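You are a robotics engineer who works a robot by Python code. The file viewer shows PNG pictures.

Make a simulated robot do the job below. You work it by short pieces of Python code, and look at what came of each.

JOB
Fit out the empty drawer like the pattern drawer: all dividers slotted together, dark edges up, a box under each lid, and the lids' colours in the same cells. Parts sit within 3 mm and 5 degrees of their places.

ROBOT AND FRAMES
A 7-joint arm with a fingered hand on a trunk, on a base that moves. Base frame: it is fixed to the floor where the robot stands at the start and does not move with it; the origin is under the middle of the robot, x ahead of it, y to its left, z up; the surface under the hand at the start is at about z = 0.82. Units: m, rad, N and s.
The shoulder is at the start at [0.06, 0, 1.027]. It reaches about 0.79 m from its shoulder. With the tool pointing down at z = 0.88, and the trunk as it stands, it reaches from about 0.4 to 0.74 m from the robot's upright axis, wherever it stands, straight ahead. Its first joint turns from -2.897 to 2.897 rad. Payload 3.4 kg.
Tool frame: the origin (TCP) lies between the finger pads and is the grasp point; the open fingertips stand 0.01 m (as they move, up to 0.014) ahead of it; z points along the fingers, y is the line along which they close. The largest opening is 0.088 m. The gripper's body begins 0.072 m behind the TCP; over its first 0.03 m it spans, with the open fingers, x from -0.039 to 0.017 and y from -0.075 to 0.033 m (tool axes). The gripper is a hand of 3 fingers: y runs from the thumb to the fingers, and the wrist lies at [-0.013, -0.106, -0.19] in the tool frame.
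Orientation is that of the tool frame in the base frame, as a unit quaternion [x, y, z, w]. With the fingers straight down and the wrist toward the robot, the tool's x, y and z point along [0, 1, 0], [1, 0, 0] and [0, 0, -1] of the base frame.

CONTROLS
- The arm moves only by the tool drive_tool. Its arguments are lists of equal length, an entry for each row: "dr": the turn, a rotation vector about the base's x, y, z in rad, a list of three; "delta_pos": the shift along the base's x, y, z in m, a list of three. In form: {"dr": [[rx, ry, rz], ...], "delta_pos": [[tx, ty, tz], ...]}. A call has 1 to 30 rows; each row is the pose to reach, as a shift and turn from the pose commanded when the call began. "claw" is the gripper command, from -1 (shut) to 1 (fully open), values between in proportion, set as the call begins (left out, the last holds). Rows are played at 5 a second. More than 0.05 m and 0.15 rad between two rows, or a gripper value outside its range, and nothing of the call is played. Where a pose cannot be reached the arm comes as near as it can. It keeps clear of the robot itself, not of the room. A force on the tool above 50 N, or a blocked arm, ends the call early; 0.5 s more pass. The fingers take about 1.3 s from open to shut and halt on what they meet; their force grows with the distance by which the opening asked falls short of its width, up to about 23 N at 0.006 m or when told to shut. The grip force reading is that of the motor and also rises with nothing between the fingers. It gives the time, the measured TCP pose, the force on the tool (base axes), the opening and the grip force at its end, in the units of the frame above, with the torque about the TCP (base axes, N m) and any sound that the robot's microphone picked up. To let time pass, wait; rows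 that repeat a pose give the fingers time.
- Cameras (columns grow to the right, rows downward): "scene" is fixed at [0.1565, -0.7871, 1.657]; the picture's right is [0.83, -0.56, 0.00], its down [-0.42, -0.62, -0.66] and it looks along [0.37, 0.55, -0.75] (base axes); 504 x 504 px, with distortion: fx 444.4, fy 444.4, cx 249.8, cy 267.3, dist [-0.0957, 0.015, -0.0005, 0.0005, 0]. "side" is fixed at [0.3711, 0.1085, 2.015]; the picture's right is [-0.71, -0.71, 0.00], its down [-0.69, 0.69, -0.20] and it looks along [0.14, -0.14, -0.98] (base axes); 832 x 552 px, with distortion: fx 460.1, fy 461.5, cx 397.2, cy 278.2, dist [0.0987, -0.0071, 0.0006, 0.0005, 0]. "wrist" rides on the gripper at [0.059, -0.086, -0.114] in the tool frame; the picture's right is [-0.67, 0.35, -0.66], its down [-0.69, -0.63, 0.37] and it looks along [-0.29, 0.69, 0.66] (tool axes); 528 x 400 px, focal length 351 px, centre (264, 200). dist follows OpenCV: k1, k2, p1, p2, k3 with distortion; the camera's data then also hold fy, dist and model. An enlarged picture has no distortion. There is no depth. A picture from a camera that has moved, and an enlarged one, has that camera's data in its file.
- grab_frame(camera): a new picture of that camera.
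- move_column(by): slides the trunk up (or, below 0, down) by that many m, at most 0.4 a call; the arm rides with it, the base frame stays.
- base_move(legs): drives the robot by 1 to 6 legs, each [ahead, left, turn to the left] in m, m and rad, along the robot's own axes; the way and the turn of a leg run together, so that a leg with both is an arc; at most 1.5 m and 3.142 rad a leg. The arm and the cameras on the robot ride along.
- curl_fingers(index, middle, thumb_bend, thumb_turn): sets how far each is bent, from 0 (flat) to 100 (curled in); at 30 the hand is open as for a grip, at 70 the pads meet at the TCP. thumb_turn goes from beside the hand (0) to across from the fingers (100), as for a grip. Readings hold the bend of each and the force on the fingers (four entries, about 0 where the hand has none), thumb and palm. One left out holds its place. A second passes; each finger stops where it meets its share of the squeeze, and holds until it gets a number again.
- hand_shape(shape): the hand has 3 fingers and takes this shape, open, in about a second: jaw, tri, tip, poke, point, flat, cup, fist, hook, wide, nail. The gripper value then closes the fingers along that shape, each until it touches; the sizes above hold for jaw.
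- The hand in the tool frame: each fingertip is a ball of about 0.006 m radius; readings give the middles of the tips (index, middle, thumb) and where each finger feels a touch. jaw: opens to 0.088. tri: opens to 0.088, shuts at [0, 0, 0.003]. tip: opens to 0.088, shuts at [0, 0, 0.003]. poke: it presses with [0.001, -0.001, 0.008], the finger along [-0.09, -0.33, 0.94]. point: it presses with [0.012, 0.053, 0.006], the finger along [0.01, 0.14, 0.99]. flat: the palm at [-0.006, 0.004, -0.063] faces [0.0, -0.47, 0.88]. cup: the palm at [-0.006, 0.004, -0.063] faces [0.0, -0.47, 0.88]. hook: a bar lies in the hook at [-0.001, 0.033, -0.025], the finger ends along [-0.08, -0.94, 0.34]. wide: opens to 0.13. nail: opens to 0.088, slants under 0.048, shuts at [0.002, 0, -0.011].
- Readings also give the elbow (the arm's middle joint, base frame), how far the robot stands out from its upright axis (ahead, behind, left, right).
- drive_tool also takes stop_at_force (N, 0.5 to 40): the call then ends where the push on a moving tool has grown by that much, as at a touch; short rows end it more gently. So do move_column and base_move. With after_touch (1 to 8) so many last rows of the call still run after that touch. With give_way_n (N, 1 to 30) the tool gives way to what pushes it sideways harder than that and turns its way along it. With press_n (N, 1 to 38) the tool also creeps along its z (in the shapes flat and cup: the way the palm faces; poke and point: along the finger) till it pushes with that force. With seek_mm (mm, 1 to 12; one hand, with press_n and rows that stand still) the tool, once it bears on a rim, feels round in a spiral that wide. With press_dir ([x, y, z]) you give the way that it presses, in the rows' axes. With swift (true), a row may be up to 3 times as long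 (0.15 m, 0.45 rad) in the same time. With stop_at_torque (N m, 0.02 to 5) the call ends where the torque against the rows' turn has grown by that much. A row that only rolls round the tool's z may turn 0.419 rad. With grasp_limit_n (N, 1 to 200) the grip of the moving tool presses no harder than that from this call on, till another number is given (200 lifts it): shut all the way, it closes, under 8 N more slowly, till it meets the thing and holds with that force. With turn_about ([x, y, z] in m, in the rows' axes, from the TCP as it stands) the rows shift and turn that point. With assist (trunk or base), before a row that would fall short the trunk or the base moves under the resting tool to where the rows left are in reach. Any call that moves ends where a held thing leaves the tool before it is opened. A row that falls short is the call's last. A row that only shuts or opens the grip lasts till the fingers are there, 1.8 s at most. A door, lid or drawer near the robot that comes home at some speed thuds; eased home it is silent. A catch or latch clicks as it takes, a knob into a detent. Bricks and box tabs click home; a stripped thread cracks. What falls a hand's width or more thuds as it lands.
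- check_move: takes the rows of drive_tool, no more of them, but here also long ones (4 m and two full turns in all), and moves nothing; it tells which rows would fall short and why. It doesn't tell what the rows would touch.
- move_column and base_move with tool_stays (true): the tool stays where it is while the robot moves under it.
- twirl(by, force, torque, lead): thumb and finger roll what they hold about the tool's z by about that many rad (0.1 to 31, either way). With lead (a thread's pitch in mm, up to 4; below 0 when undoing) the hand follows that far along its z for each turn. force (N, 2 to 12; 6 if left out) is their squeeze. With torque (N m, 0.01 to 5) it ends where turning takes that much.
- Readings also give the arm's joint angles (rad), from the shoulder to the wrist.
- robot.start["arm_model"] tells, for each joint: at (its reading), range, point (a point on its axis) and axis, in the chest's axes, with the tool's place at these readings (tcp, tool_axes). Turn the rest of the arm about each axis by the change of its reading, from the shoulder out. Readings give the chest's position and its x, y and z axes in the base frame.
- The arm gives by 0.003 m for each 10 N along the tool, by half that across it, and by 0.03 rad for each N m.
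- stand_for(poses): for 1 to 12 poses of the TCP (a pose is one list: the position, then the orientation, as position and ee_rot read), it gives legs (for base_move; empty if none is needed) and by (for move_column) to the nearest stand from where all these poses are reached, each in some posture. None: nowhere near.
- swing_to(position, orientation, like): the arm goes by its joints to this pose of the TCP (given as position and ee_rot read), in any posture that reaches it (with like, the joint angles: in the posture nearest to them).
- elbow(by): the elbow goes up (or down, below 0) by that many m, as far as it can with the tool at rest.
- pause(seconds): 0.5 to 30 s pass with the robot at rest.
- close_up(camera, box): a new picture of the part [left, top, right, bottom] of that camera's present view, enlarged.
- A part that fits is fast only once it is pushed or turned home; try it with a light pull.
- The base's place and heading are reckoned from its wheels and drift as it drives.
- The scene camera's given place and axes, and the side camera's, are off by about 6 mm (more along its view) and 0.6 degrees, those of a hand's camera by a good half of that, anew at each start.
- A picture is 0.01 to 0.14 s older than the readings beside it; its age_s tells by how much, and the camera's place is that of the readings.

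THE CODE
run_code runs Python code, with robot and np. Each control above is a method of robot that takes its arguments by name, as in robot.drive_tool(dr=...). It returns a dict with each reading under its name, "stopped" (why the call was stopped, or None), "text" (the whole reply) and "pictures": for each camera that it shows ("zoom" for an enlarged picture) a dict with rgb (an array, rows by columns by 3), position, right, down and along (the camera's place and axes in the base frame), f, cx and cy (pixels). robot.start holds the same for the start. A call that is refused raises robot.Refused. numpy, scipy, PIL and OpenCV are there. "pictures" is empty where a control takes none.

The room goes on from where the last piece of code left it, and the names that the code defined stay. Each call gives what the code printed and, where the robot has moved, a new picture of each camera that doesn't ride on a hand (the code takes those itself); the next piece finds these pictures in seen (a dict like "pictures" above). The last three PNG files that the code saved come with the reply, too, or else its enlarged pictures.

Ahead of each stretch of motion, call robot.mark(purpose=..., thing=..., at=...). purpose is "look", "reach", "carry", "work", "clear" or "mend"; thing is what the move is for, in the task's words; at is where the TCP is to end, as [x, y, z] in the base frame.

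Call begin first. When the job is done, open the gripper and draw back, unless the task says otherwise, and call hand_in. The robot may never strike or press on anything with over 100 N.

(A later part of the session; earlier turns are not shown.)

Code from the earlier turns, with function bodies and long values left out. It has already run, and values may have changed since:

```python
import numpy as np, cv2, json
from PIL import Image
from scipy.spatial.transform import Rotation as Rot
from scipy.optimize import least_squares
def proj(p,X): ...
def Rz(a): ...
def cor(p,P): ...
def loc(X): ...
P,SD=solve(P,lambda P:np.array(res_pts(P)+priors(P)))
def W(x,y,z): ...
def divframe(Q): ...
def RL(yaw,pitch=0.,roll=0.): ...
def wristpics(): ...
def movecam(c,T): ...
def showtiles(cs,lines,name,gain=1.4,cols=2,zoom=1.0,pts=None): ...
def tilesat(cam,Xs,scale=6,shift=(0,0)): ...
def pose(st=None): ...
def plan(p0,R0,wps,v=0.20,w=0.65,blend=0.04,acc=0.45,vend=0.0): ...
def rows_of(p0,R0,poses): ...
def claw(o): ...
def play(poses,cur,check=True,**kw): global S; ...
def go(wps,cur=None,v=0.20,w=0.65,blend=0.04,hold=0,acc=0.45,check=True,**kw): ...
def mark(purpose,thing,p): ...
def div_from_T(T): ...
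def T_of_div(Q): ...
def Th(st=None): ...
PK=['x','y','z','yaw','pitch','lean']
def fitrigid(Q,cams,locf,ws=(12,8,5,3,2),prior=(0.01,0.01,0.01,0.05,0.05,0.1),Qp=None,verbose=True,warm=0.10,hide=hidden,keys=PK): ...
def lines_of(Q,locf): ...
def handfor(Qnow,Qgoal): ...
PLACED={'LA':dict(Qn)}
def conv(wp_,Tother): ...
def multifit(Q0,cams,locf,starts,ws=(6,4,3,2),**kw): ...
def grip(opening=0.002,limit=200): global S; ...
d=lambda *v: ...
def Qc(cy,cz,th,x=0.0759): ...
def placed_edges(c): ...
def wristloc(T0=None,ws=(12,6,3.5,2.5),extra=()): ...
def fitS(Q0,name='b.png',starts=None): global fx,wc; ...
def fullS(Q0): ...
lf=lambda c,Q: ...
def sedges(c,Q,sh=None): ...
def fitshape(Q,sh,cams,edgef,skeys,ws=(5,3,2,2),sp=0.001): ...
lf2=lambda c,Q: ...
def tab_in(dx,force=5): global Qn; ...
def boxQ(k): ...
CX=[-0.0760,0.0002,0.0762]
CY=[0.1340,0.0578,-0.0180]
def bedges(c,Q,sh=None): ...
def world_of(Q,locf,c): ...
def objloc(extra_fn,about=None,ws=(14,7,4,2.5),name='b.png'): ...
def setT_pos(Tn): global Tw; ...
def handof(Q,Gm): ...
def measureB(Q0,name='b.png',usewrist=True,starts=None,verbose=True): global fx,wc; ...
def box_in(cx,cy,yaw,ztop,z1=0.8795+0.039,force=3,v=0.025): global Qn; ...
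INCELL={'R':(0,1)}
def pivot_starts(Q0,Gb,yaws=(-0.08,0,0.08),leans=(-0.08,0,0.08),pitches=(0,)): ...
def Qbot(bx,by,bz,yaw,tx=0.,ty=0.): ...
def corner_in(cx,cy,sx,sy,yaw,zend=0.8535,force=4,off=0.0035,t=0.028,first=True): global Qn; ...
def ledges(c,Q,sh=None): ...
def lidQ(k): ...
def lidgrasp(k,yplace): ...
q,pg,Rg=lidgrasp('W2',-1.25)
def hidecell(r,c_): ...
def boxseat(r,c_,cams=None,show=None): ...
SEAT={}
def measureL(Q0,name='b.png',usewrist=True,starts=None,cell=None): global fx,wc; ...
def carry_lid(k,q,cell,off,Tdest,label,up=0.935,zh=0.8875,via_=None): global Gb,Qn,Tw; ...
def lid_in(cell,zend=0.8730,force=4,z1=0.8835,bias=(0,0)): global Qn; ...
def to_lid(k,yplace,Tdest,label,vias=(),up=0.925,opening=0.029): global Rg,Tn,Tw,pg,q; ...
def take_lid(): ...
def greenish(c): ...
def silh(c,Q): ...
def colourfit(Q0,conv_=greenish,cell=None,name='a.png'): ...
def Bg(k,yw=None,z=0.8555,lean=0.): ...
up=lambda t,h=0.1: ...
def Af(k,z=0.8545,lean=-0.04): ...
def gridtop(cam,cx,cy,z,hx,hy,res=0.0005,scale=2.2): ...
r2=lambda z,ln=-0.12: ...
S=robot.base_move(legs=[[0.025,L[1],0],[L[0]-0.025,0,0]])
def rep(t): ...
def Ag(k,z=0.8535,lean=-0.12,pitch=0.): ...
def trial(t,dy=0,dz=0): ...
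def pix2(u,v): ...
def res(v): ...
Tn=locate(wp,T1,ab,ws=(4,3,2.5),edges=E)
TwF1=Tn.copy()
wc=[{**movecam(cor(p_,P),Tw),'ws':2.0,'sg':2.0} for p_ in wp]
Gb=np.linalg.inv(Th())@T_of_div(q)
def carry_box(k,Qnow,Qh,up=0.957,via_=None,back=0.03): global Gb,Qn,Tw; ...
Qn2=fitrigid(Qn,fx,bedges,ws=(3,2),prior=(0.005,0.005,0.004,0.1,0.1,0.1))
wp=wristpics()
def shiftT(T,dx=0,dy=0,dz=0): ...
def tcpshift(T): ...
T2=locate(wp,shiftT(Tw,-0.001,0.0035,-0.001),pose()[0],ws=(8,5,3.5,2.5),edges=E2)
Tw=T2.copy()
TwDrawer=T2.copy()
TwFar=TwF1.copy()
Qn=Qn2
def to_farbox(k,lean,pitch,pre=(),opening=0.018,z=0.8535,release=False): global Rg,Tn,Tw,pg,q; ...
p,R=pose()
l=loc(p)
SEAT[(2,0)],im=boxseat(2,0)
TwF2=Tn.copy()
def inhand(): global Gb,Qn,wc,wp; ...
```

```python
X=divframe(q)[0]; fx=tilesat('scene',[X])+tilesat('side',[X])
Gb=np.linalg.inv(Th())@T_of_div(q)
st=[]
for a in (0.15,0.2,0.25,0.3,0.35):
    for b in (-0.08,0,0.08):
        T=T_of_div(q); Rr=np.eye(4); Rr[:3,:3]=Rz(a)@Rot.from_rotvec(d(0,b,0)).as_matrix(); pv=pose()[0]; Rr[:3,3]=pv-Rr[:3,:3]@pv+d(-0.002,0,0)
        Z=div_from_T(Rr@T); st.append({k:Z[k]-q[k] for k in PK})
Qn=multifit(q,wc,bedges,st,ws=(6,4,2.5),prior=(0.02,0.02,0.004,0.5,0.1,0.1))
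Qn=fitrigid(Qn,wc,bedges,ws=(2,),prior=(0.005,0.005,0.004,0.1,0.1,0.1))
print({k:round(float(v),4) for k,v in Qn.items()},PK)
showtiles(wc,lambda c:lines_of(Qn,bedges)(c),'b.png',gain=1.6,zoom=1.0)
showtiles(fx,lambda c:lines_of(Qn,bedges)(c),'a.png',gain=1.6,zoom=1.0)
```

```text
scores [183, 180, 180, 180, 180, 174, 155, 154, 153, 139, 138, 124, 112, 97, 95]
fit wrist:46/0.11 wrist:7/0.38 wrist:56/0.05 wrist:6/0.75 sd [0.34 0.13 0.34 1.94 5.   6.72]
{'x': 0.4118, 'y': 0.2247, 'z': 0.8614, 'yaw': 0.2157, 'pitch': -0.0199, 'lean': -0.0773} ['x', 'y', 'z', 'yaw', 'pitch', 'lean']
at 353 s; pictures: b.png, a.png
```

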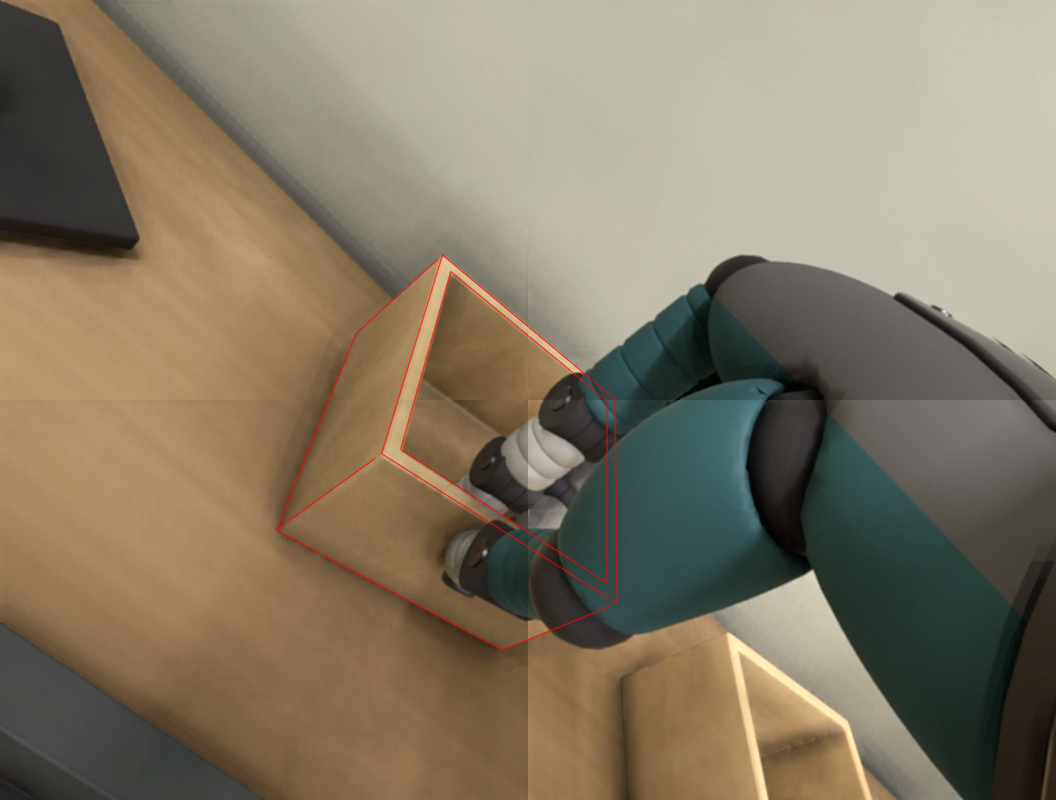

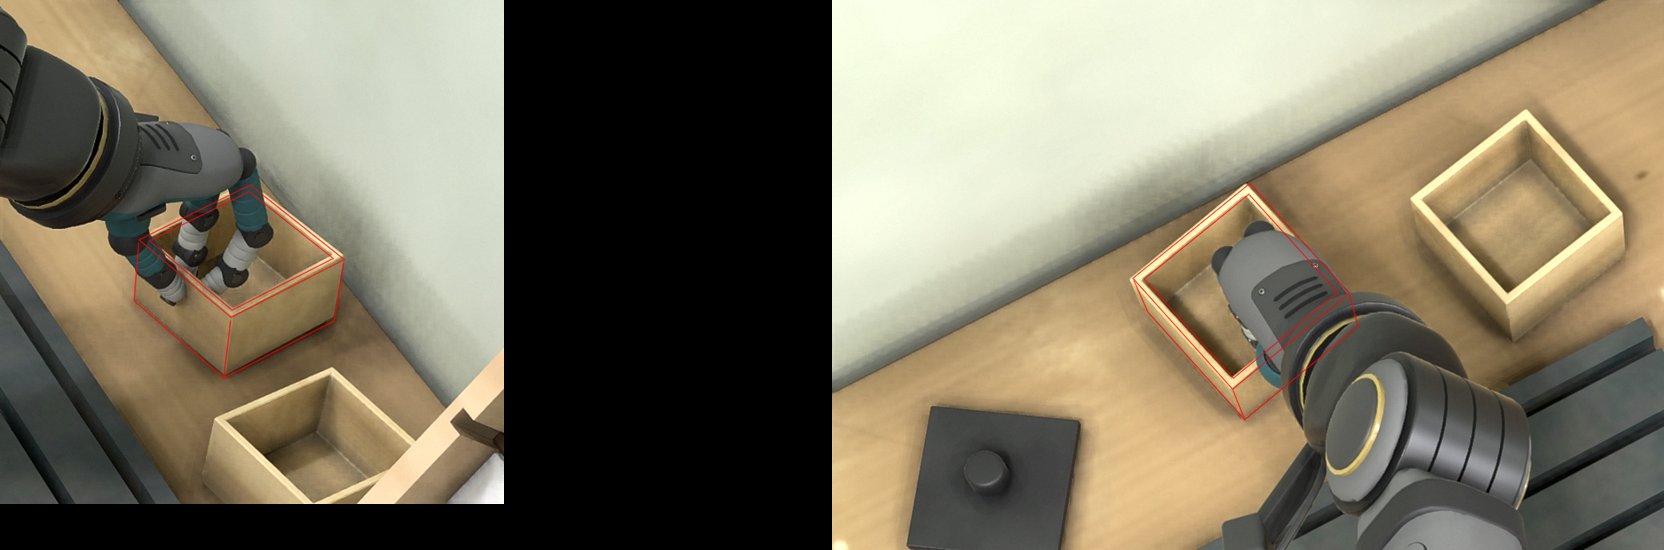

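```python
for k in ('LA','LB','C3','C1','CN'): print(k,{a:round(float(b),4) for a,b in PLACED[k].items()})
Qh=Qbot(CX[1]-0.0016,CY[2]+0.0019,0.8905,0.,0.06,-0.06); print(Qh)
ps,cur,tgt=carry_box('F2',Qn,Qh,up=0.957)
mark('carry','box',tgt[0]+d(0.0016,-0.0019,-0.036))
play(ps,cur); Tw=TwDrawer.copy(); print(S['finger forces'],S['touch'])
Q0=div_from_T(Th()@Gb); print({k:round(float(v),4) for k,v in Q0.items()})
Qn=measureB(Q0,starts=pivot_starts(Q0,Gb,yaws=(-0.12,-0.06,0,0.06),leans=(-0.1,0,0.1)))
```

```text
LA {'x': 0.0382, 'y': -0.0002, 'z': 0.8761, 'yaw': -0.0008, 'pitch': -0.0024, 'lean': 0.0017}
LB {'x': -0.0378, 'y': -0.0001, 'z': 0.8761, 'yaw': -0.0004, 'pitch': -0.0006, 'lean': 0.001}
C3 {'x': 0.0, 'y': 0.0958, 'z': 0.8761, 'yaw': -1.5707, 'pitch': 0.0, 'lean': 0.006}
C1 {'x': -0.0002, 'y': 0.0197, 'z': 0.8761, 'yaw': -1.5702, 'pitch': 0.0, 'lean': 0.0}
CN {'x': -0.0004, 'y': -0.0557, 'z': 0.8761, 'yaw': -1.5705, 'pitch': -0.0013, 'lean': 0.0012}
{'x': np.float64(0.0009371930107067019), 'y': np.float64(-0.018437193010706728), 'z': np.float64(0.929359684219785), 'pitch': np.float64(0.060072051777539326), 'lean': np.float64(0.05996395461282478), 'yaw': np.float64(0.0018021602542578723)}
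target [-0.0293 -0.0125  0.9277] 20 every row is in reach
fingertips at the last pose, as now bent (base frame): [[0.449, -0.26, 0.925], [0.445, -0.276, 0.924], [0.437, -0.262, 0.924]]
t 357.4 tcp [-0.0306 -0.0124  0.9284] rpy [ 0.0377 -0.099  -0.2383] F [0.0, 0.2, 0.3] M [0.02, -0.01, -0.01] open 0.0 grip 22.9 q [0.773, 0.576, -0.452, 1.888, -1.71, -0.815, 1.168] trunk [-0.581, 0.009] | stop: None ['mean force: [-0.02, 0.28, -0.36]', 'touch: [[0.005, -0.0005, 0.0032], [-0.0099, 0.0008, 0.0015], [0.001, -0.003, 0.0028]]']
[15.8, 7.3, 0.0, 0.0, 23.0, 0.0] [[0.005, -0.0005, 0.0032], [-0.0099, 0.0008, 0.0015], [0.001, -0.003, 0.0028]]
{'x': -0.0003, 'y': -0.0184, 'z': 0.93, 'pitch': 0.0532, 'lean': 0.0601, 'yaw': -0.0011}
locate n 350 med 0.22 inl 0.93 d mm/mrad [ 0.31 -2.73  0.03 -0.22 -3.33  1.68]
scores [376, 370, 362, 361, 351, 329, 315, 311, 308, 306, 302, 297]
fit scene:32/0.62 side:28/0.96 wrist:16/0.82 wrist:3/1.14 wrist:38/0.51 wrist:3/1.57 sd [0.16 0.19 0.28 4.62 8.69 7.39]
{'x': 0.0012, 'y': -0.0215, 'z': 0.9304, 'pitch': 0.0516, 'lean': 0.0312, 'yaw': -0.0476} 
bottom x -0.0356 0.0358 y -0.055 0.0162 z 0.8886 0.8943 centre [ 0.0001 -0.0194  0.8915]
at 357 s; pictures: scene, side, b.png
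```

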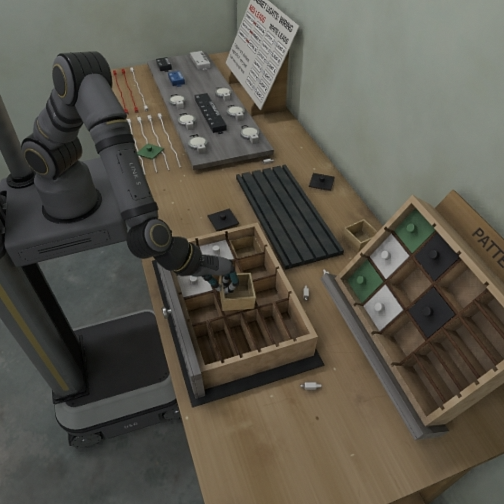

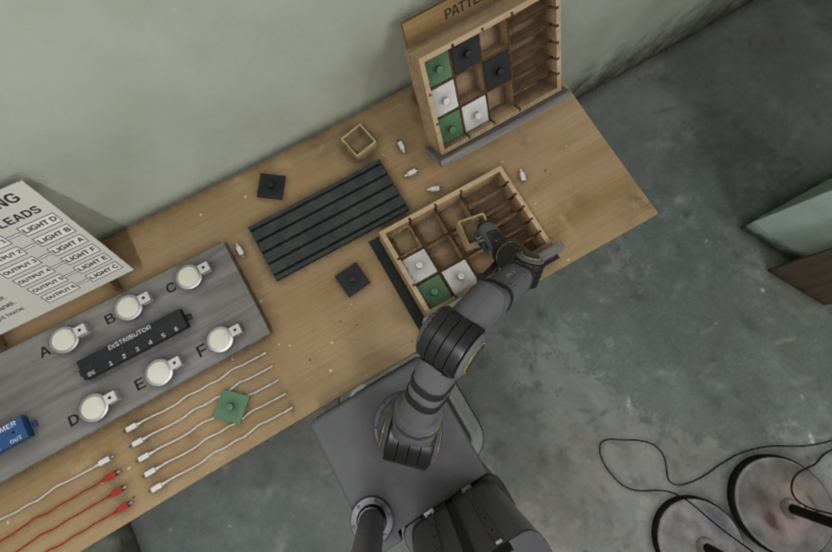

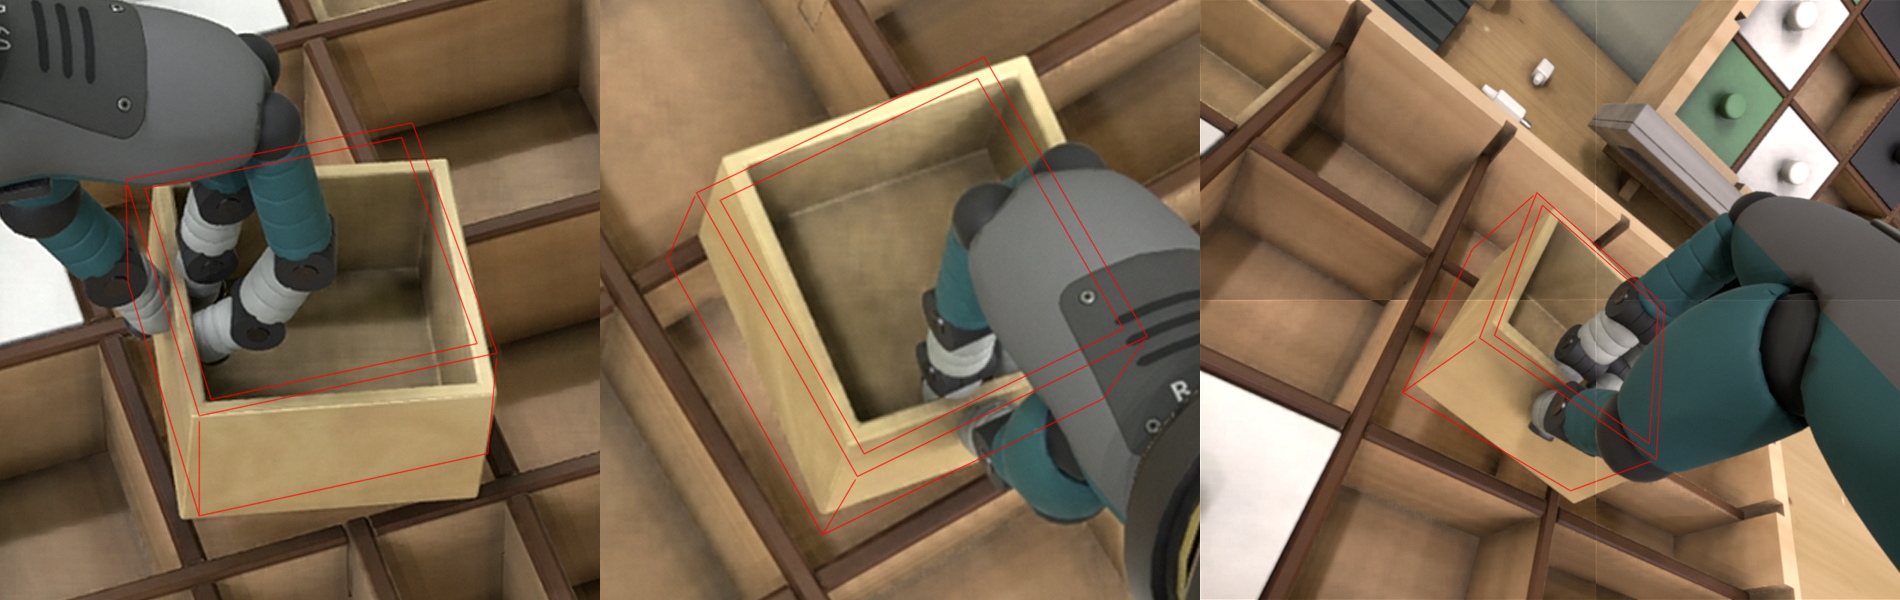

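```python
Qn=measureB(Q0,starts=pivot_starts(Q0,Gb,yaws=(-0.24,-0.18,-0.12),leans=(-0.16,-0.08,0,0.08,0.16)))
print(Rot.from_matrix((np.linalg.inv(Th())@T_of_div(Qn)@np.linalg.inv(Gb))[:3,:3]).as_rotvec())
```

```text
locate n 350 med 0.22 inl 0.93 d mm/mrad [ 0.3  -2.73  0.03 -0.26 -3.36  1.68]
scores [330, 318, 314, 312, 309, 307, 307, 307, 305, 304, 301, 294, 290, 276, 249]
fit scene:19/0.55 side:23/0.93 wrist:26/0.78 wrist:2/1.55 wrist:19/0.66 sd [0.2  0.14 0.28 4.23 8.35 8.85]
{'x': 0.001, 'y': -0.0107, 'z': 0.9297, 'pitch': -0.0635, 'lean': 0.1381, 'yaw': 0.2521} 
bottom x -0.045 0.0379 y -0.0557 0.0269 z 0.8843 0.898 centre [-0.0035 -0.0144  0.8912]
[ 0.0442 -0.1103 -0.2747]
at 357 s; pictures: b.png
```

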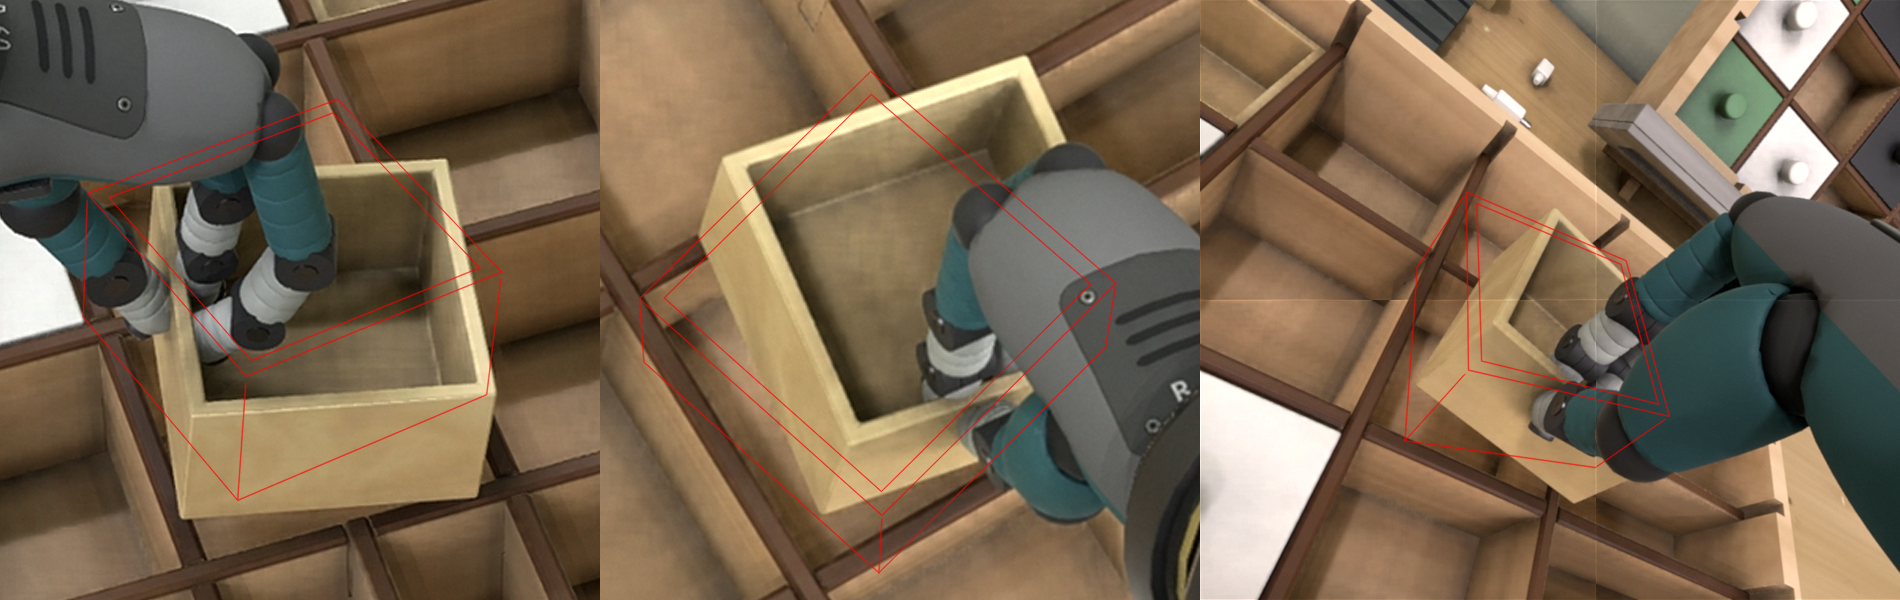

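```python
Qn=measureB(Q0,starts=pivot_starts(Q0,Gb,yaws=(0.2,0.16,0.12),leans=(-0.12,-0.06,0,0.06,0.12)))
print(Rot.from_matrix((np.linalg.inv(Th())@T_of_div(Qn)@np.linalg.inv(Gb))[:3,:3]).as_rotvec())
```

```text
locate n 347 med 0.22 inl 0.92 d mm/mrad [ 0.3  -2.72  0.02 -0.35 -3.46  1.69]
scores [495, 492, 484, 478, 443, 442, 440, 440, 439, 423, 421, 421, 407, 403, 402]
fit scene:44/0.79 side:35/0.86 wrist:43/0.76 wrist:4/0.67 wrist:32/0.92 wrist:9/1.58 sd [0.15 0.13 0.26 3.51 6.13 6.48]
{'x': 0.0002, 'y': -0.0258, 'z': 0.929, 'pitch': 0.0906, 'lean': 0.1249, 'yaw': -0.2026} 
bottom x -0.0441 0.0366 y -0.0613 0.0186 z 0.8832 0.8978 centre [-0.0038 -0.0214  0.8905]
[0.0604 0.0086 0.2094]
at 357 s; pictures: b.png
```

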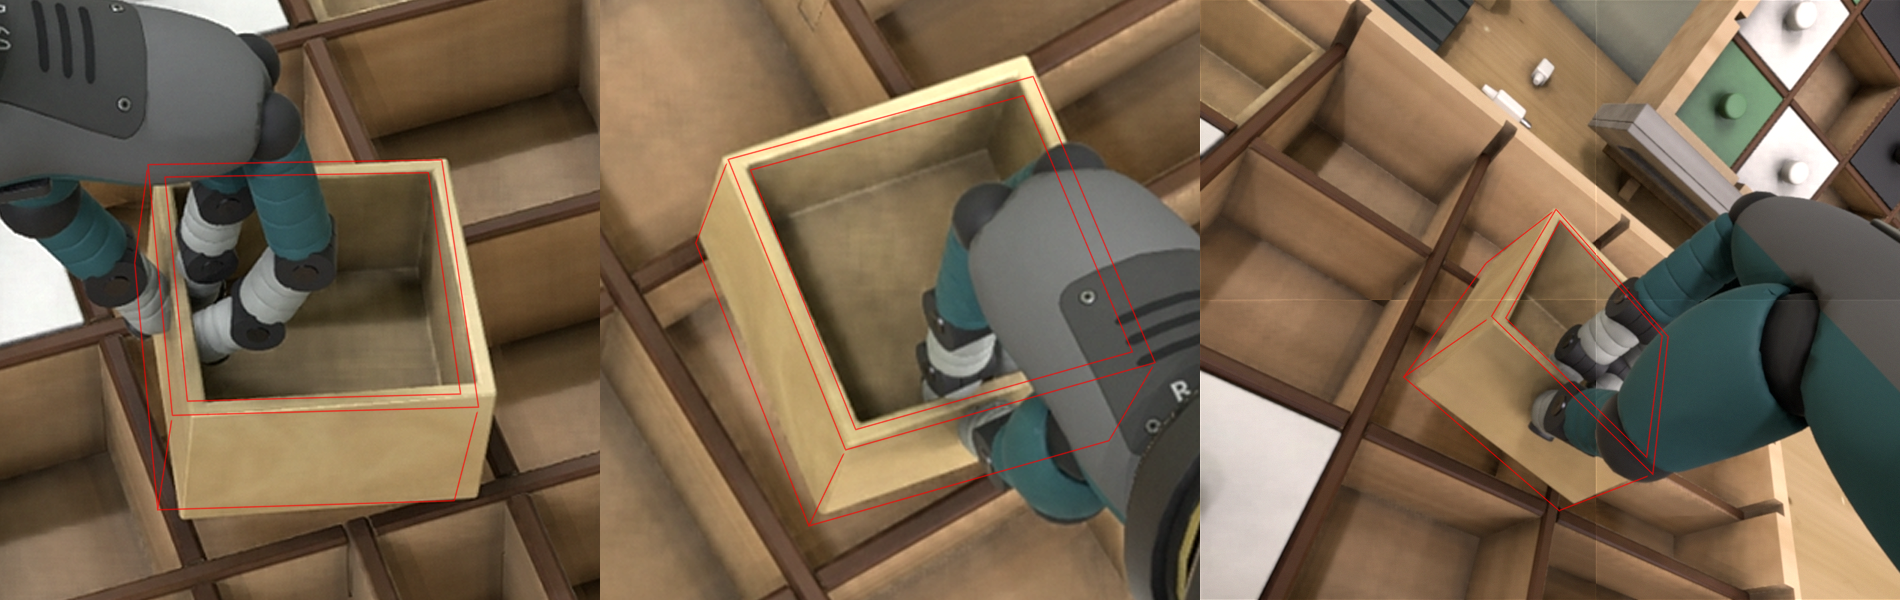

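```python
def pickfit(Q0,pts):
    X=divframe(Q0)[0]+[0,0,-0.015]; D=[]
    for loc_,(u,v) in pts:
        i=int(u>=600); c=fx[i]; hh=(190,150)[i]; u0,v0=proj(c,X); z=300/hh
        D.append((c,np.array([loc_[0]*0.0341,loc_[1]*0.0341,-0.039*loc_[2]]),np.array([u0-hh+(u-600*i+0.5)/z,v0-hh+(v+0.5)/z])))
    def res(x):
        o,R=divframe(dict(zip(PK,x))); return np.concatenate([proj(c,o+R@a)-u for c,a,u in D])
    s=least_squares(res,[Q0[k] for k in PK],x_scale=0.001); print(s.fun.round(1)); return dict(zip(PK,s.x))
Qp=pickfit(Q0,[((-1,-1,0),(190,403)),((1,-1,0),(494,392)),((1,1,0),(447,159)),((-1,-1,1),(181,518)),((1,-1,1),(477,496)),((1,1,0),(723,157)),((1,-1,0),(1028,57)),((-1,1,0),(848,445)),((-1,1,1),(821,512)),((1,1,1),(699,233))])
print({k:round(float(v),4) for k,v in Qp.items()})
Qn=measureB(Qp,starts=[dict()])
print(Rot.from_matrix((np.linalg.inv(Th())@T_of_div(Qn)@np.linalg.inv(Gb))[:3,:3]).as_rotvec())
```

```text
[-0.6  3.5  0.9 -1.2 -0.1  0.  -1.6 -1.6 -0.8  0.2 -1.3 -0.6 -0.5 -2.3 -1.4  0.2  0.5  0.9  1.3 -0.5]
{'x': 0.0028, 'y': -0.0264, 'z': 0.93, 'yaw': -0.1759, 'pitch': 0.0086, 'lean': 0.1054}
locate n 349 med 0.23 inl 0.92 d mm/mrad [ 0.31 -2.73  0.02 -0.29 -3.38  1.67]
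scores [743]
fit scene:94/0.26 side:67/0.17 wrist:44/0.09 wrist:7/0.43 wrist:62/0.56 wrist:12/0.05 sd [0.07 0.07 0.12 2.15 3.1  3.32]
{'x': 0.0025, 'y': -0.0267, 'z': 0.9293, 'yaw': -0.1681, 'pitch': 0.0369, 'lean': 0.097} 
bottom x -0.0402 0.0383 y -0.064 0.0146 z 0.886 0.8951 centre [-0.001  -0.0247  0.8905]
[ 0.0272 -0.0375  0.1642]
at 357 s; pictures: b.png
```

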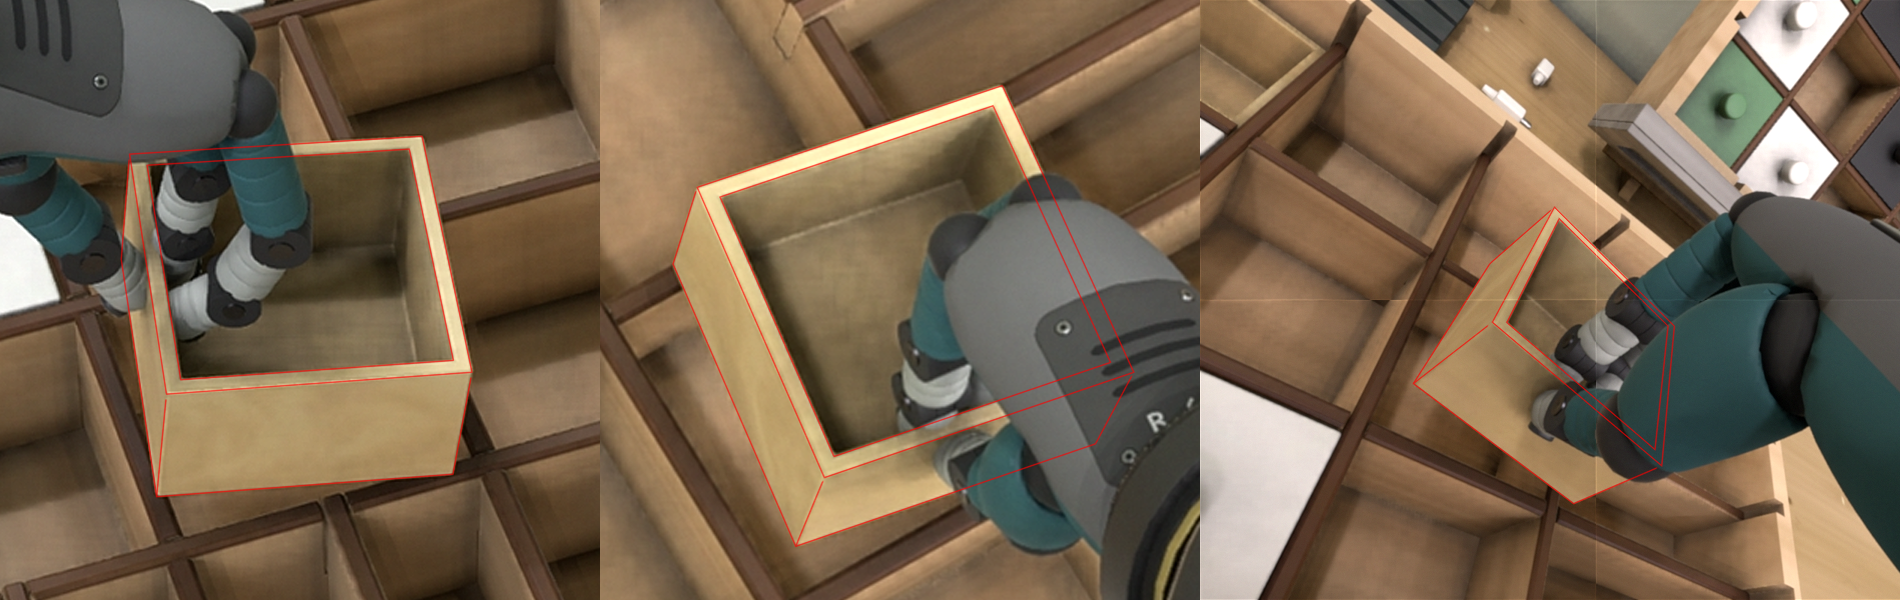

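```python
def corners(Q):
    o,R=divframe(Q); return np.array([loc(o+R@[a*0.0341,b*0.0341,-0.039]) for a,b in ((1,-1),(1,1),(-1,1),(-1,-1))]).round(4)
SMALL=[dict(),dict(x=0.0015),dict(x=-0.0015),dict(y=0.0015),dict(y=-0.0015),dict(pitch=0.05),dict(pitch=-0.05),dict(lean=0.05),dict(lean=-0.05),dict(z=0.002),dict(yaw=0.04,y=0.0013),dict(yaw=-0.04,y=-0.0013)]
def boxmove(Qs,v=0.03,w=0.2,force=None,hold=1,blend=0.003,acc=0.1):
    global Qn
    G=np.linalg.inv(Th())@T_of_div(Qn); hs=[handfor(Qn,Q) for Q in Qs]
    go(hs,v=v,w=w,acc=acc,blend=blend,hold=hold,**({'stop_at_force':force} if force else {}))
    Qn=measureB(div_from_T(Th()@G),starts=SMALL); print(corners(Qn),S['finger forces'])
boxmove([Qbot(CX[1]-0.0012,CY[2]+0.0015,0.8865,0.,0.065,-0.06),Qbot(CX[1]-0.0012,CY[2]+0.0015,0.8812,0.,0.065,-0.06)],v=0.035,w=0.3,hold=2)
```

```text
t 359.1 tcp [-0.0296 -0.0127  0.916 ] rpy [ 0.0703 -0.1287 -0.0596] F [0.4, 0.1, -0.4] M [-0.02, 0.01, 0.01] open 0.0 grip 23.4 q [0.84, 0.665, -0.431, 1.798, -1.761, -0.983, 1.075] trunk [-0.581, 0.009] | stop: None ['mean force: [-0.16, 0.4, -0.41]', 'touch: [[0.0041, 0.0002, 0.0032], [-0.0098, 0.0009, 0.0025], [0.0011, -0.0043, 0.0029]]']
locate n 373 med 0.22 inl 0.9 d mm/mrad [ 1.11 -3.39  0.37 -0.94 -4.51  1.46]
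scores [762, 762, 762, 762, 762, 762, 762, 762, 762, 762, 603, 523]
fit scene:102/0.30 side:69/0.22 wrist:44/0.06 wrist:7/0.38 wrist:49/0.26 wrist:12/0.07 sd [0.07 0.08 0.12 2.39 3.29 3.35]
{'x': 0.0015, 'y': -0.0172, 'z': 0.9202, 'pitch': 0.0655, 'lean': 0.0618, 'yaw': 0.0156} 
bottom x -0.0354 0.0334 y -0.0492 0.0199 z 0.877 0.8857 centre [-0.001  -0.0147  0.8814]
[[ 0.0334 -0.0482  0.877 ]
 [ 0.0327  0.0199  0.8815]
 [-0.0354  0.0188  0.8857]
 [-0.0346 -0.0492  0.8813]] [16.1, 7.3, 0.1, 0.0, 23.2, 0.1]
at 359 s; pictures: scene, side, b.png
```

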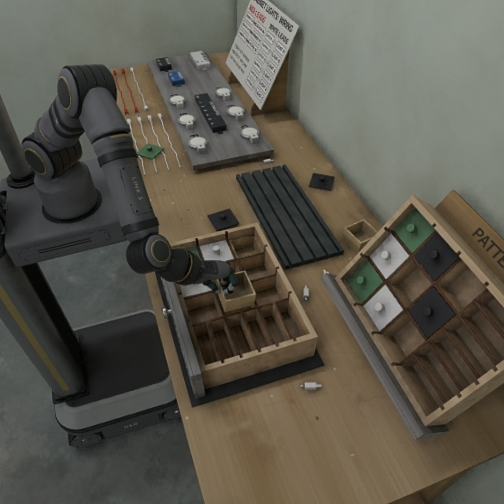

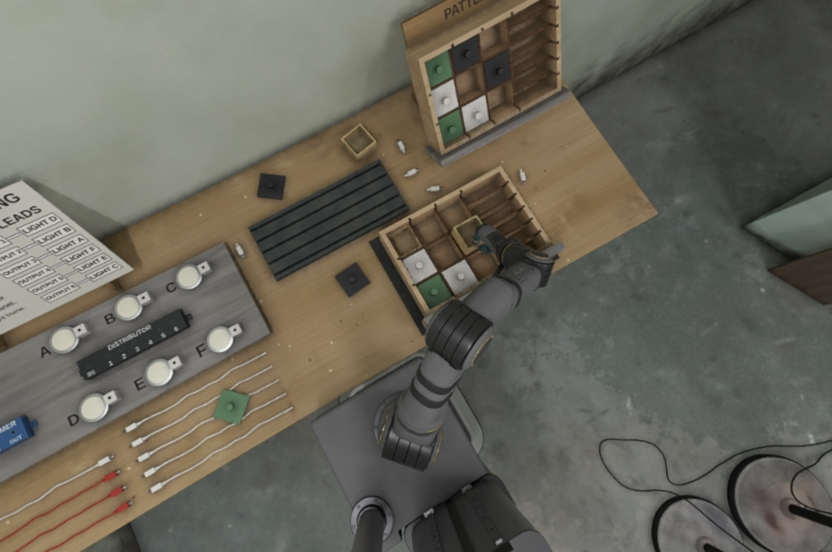

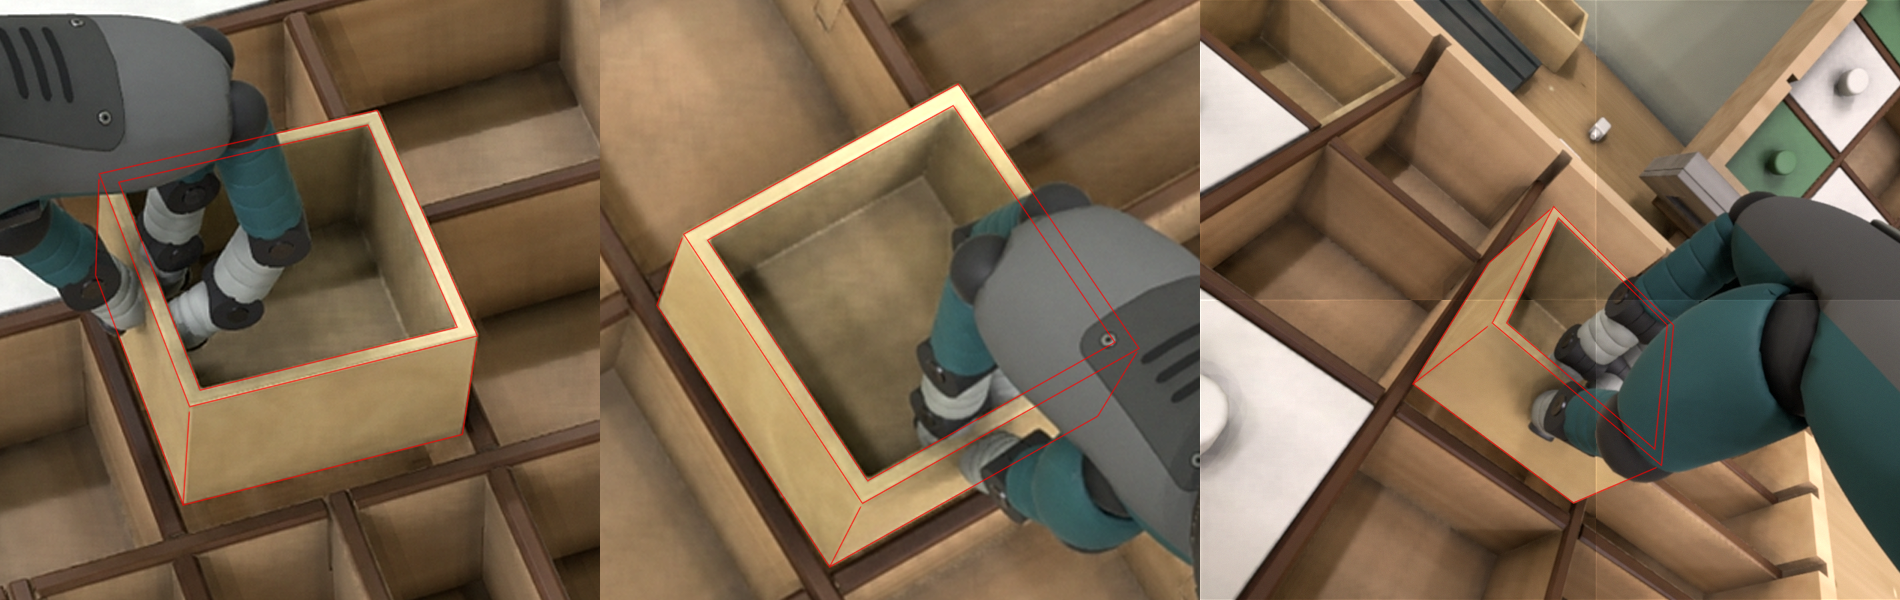

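```python
boxmove([Qbot(CX[1]-0.0006,CY[2]+0.0015,0.8782,0.003,0.063,-0.062),Qbot(0.0007,-0.0184,0.8777,0.0,0.063,-0.062)],v=0.015,w=0.1,hold=1,force=3,blend=0.001)
```

```text
t 360.2 tcp [-0.0278 -0.0168  0.9124] rpy [ 0.0726 -0.1264 -0.0769] F [0.1, 0.9, -0.5] M [0.04, -0.02, -0.02] open 0.0 grip 22.2 q [0.843, 0.682, -0.428, 1.785, -1.745, -0.974, 1.079] trunk [-0.581, 0.009] | stop: None ['touch: [[0.0052, -0.0006, 0.0038], [-0.0105, 0.0003, 0.0017], [0.001, -0.0041, 0.0027]]']
locate n 369 med 0.25 inl 0.86 d mm/mrad [ 0.55 -2.47 -0.5  -1.5  -5.14 -0.79]
scores [758, 758, 758, 758, 758, 758, 758, 758, 758, 758, 758, 758]
fit scene:97/0.35 side:69/0.27 wrist:45/0.07 wrist:7/0.44 wrist:42/0.11 wrist:12/0.08 sd [0.07 0.07 0.12 2.51 3.15 3.42]
{'x': 0.0035, 'y': -0.0214, 'z': 0.9159, 'pitch': 0.068, 'lean': 0.0607, 'yaw': 0.0012} 
bottom x -0.033 0.0352 y -0.0528 0.0153 z 0.8727 0.8814 centre [ 0.0011 -0.0188  0.877 ]
[[ 0.035  -0.0528  0.8727]
 [ 0.0352  0.0153  0.8773]
 [-0.0328  0.0152  0.8814]
 [-0.033  -0.0528  0.8768]] [15.9, 7.2, 0.0, 0.0, 23.6, 0.1]
at 360 s; pictures: scene, side, b.png
```

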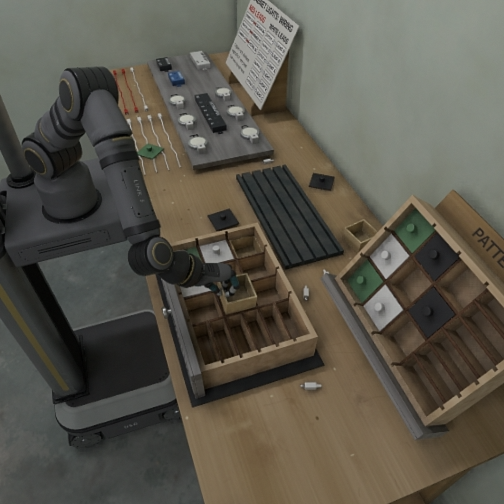

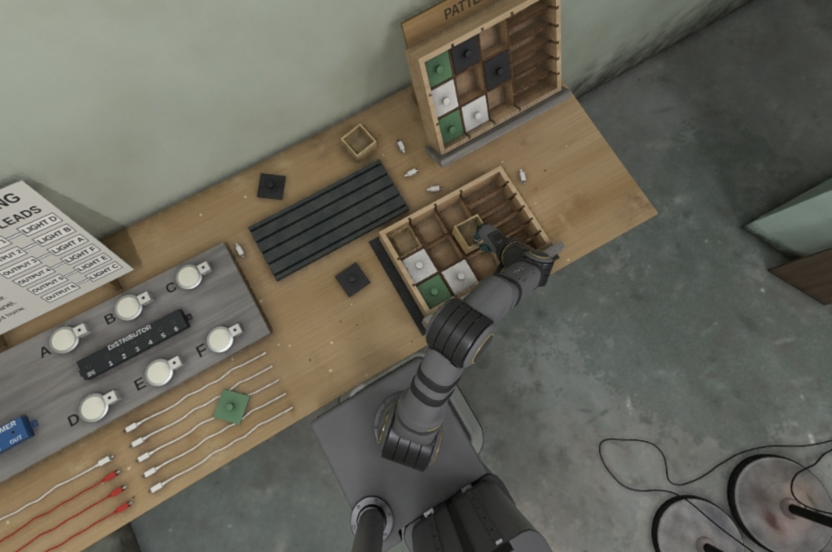

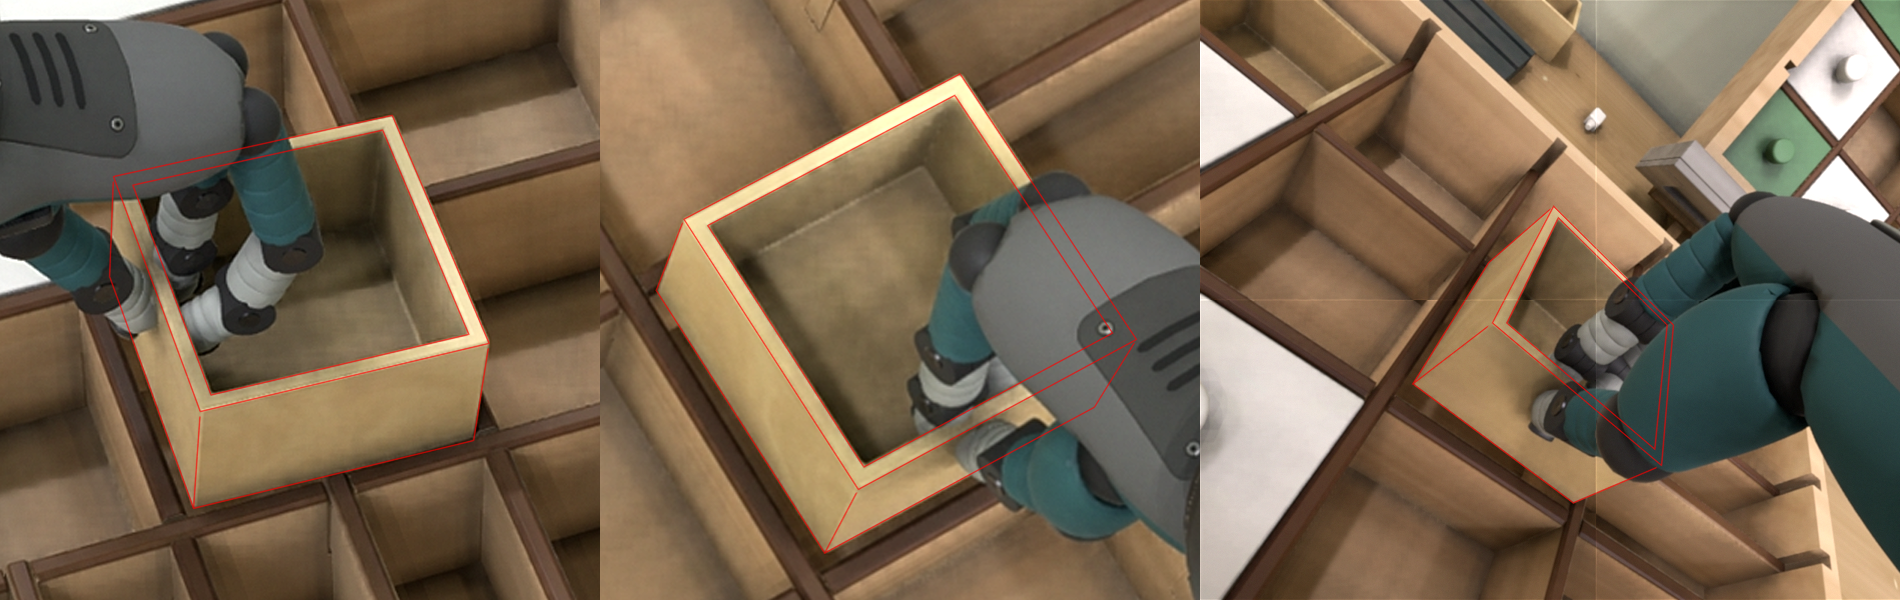

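```python
boxmove([Qbot(0.0005,-0.0182,0.869,0.0,0.052,-0.052),Qbot(CX[1],CY[2],0.8540,0.0,0.008,-0.008)],v=0.022,w=0.12,hold=1,force=4,blend=0.003,acc=0.07)
```

```text
t 362.4 tcp [-0.0315 -0.0129  0.8865] rpy [ 0.0129 -0.1855 -0.0667] F [0.1, -0.1, 0.5] M [-0.03, -0.03, -0.02] open 0.0 grip 22.9 q [0.885, 0.714, -0.382, 1.855, -1.595, -0.944, 0.855] trunk [-0.581, 0.009] | stop: None ['touch: [[0.0054, -0.0004, 0.002], [-0.0111, 0.001, 0.002], [0.0, -0.0044, 0.0025]]']
locate n 368 med 0.35 inl 0.86 d mm/mrad [ 0.93 -2.16 -0.34 -2.06 -2.94 -0.74]
scores [660, 660, 660, 660, 660, 660, 660, 660, 660, 660, 621, 621]
fit scene:82/0.21 side:58/0.30 wrist:40/0.16 wrist:5/0.44 wrist:38/0.45 wrist:8/0.26 sd [0.07 0.07 0.14 1.86 3.87 3.91]
{'x': -0.0001, 'y': -0.0186, 'z': 0.8932, 'pitch': 0.0109, 'lean': 0.0011, 'yaw': -0.009} 
bottom x -0.0345 0.0343 y -0.0526 0.0162 z 0.8538 0.8546 centre [-0.0001 -0.0182  0.8542]
[[ 0.0337 -0.0526  0.8538]
 [ 0.0343  0.0156  0.8545]
 [-0.0339  0.0162  0.8546]
 [-0.0345 -0.052   0.8538]] [16.0, 7.6, 0.1, 0.0, 23.6, 0.0]
at 362 s; pictures: scene, side, b.png
```

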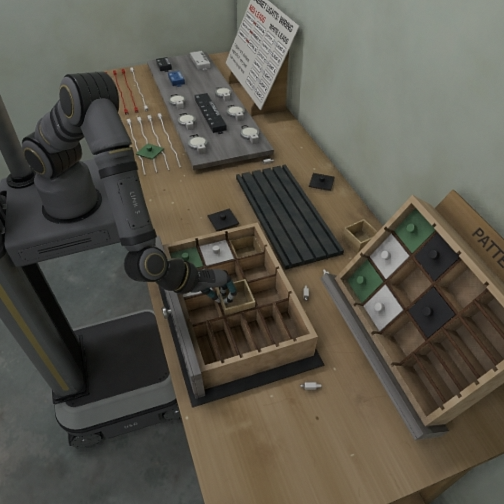

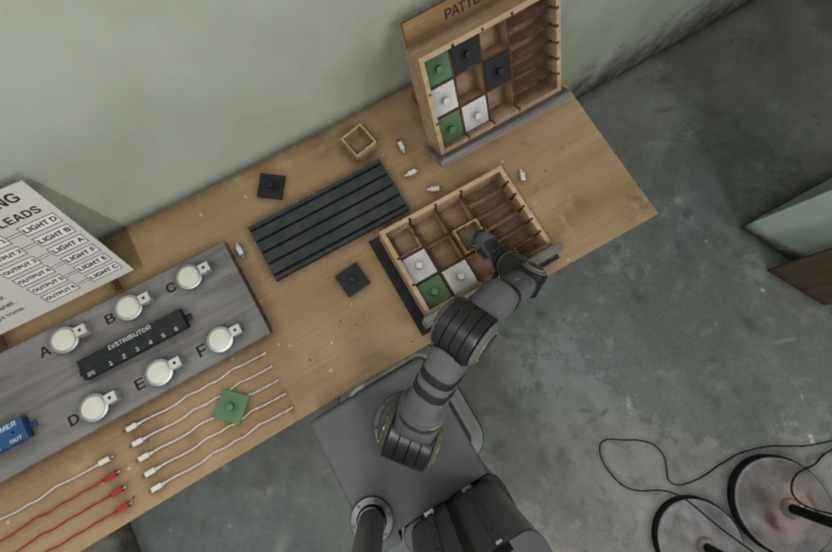

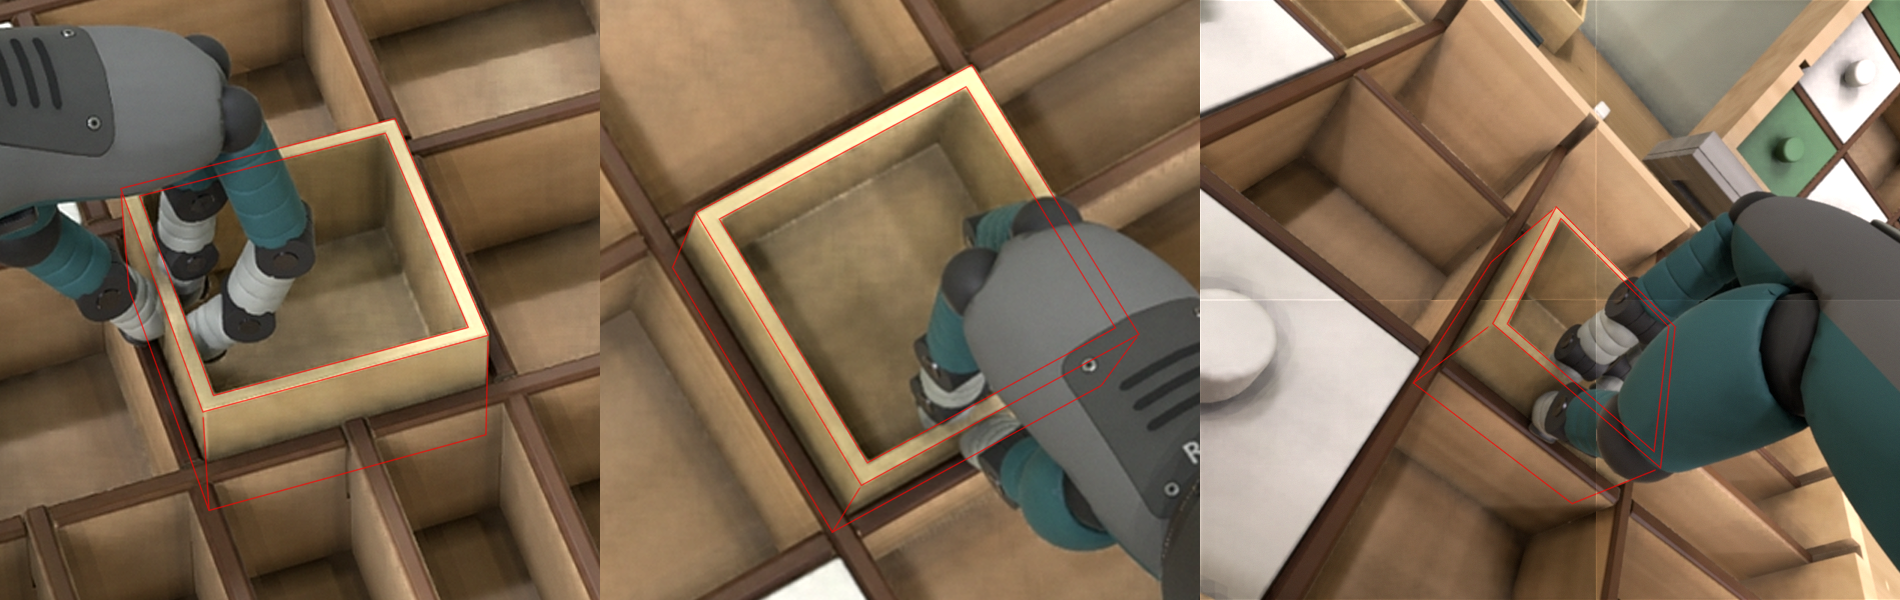

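```python
INCELL['F2']=(1,2); TwFar=TwF2.copy()
p,R=pose(); l=loc(p)
to_farbox('F3',-0.27,-0.35,pre=[(W(l[0],l[1],0.935),R)],opening=0.016,z=0.8525,release=True)
SEAT[(1,2)],im=boxseat(1,2); Image.fromarray(im).save('a.png')
```

```text
17 every row is in reach
fingertips at the last pose, as now bent (base frame): [[0.847, -0.256, 0.878], [0.845, -0.271, 0.
t 367.6 tcp [0.3551 0.0935 0.8809] rpy [-0.3503 -0.2644  0.1954] F [-0.9, 0.5, -0.3] M [0.03, 0.03, -0.03] open 0.0181 grip 0.0 q [0.311, 1.382, -0.37, 0.641, -1.765, -0.401, 1.552] trunk [-0.581, 0.009] | stop: None []
locate n 109 med 0.26 inl 0.74 d mm/mrad [-1.08  0.1  -0.46  7.54 -1.04 10.81]
[-1.06 -0.19 -0.46]
fit scene:19/0.08 side:24/0.24 sd [0.12 0.14 0.24 5.6 ]
(1, 2) off centre mm -0.38 -0.37 z 0.8701 yaw 0.0015
at 368 s; pictures: scene, side, b.png, a.png
```

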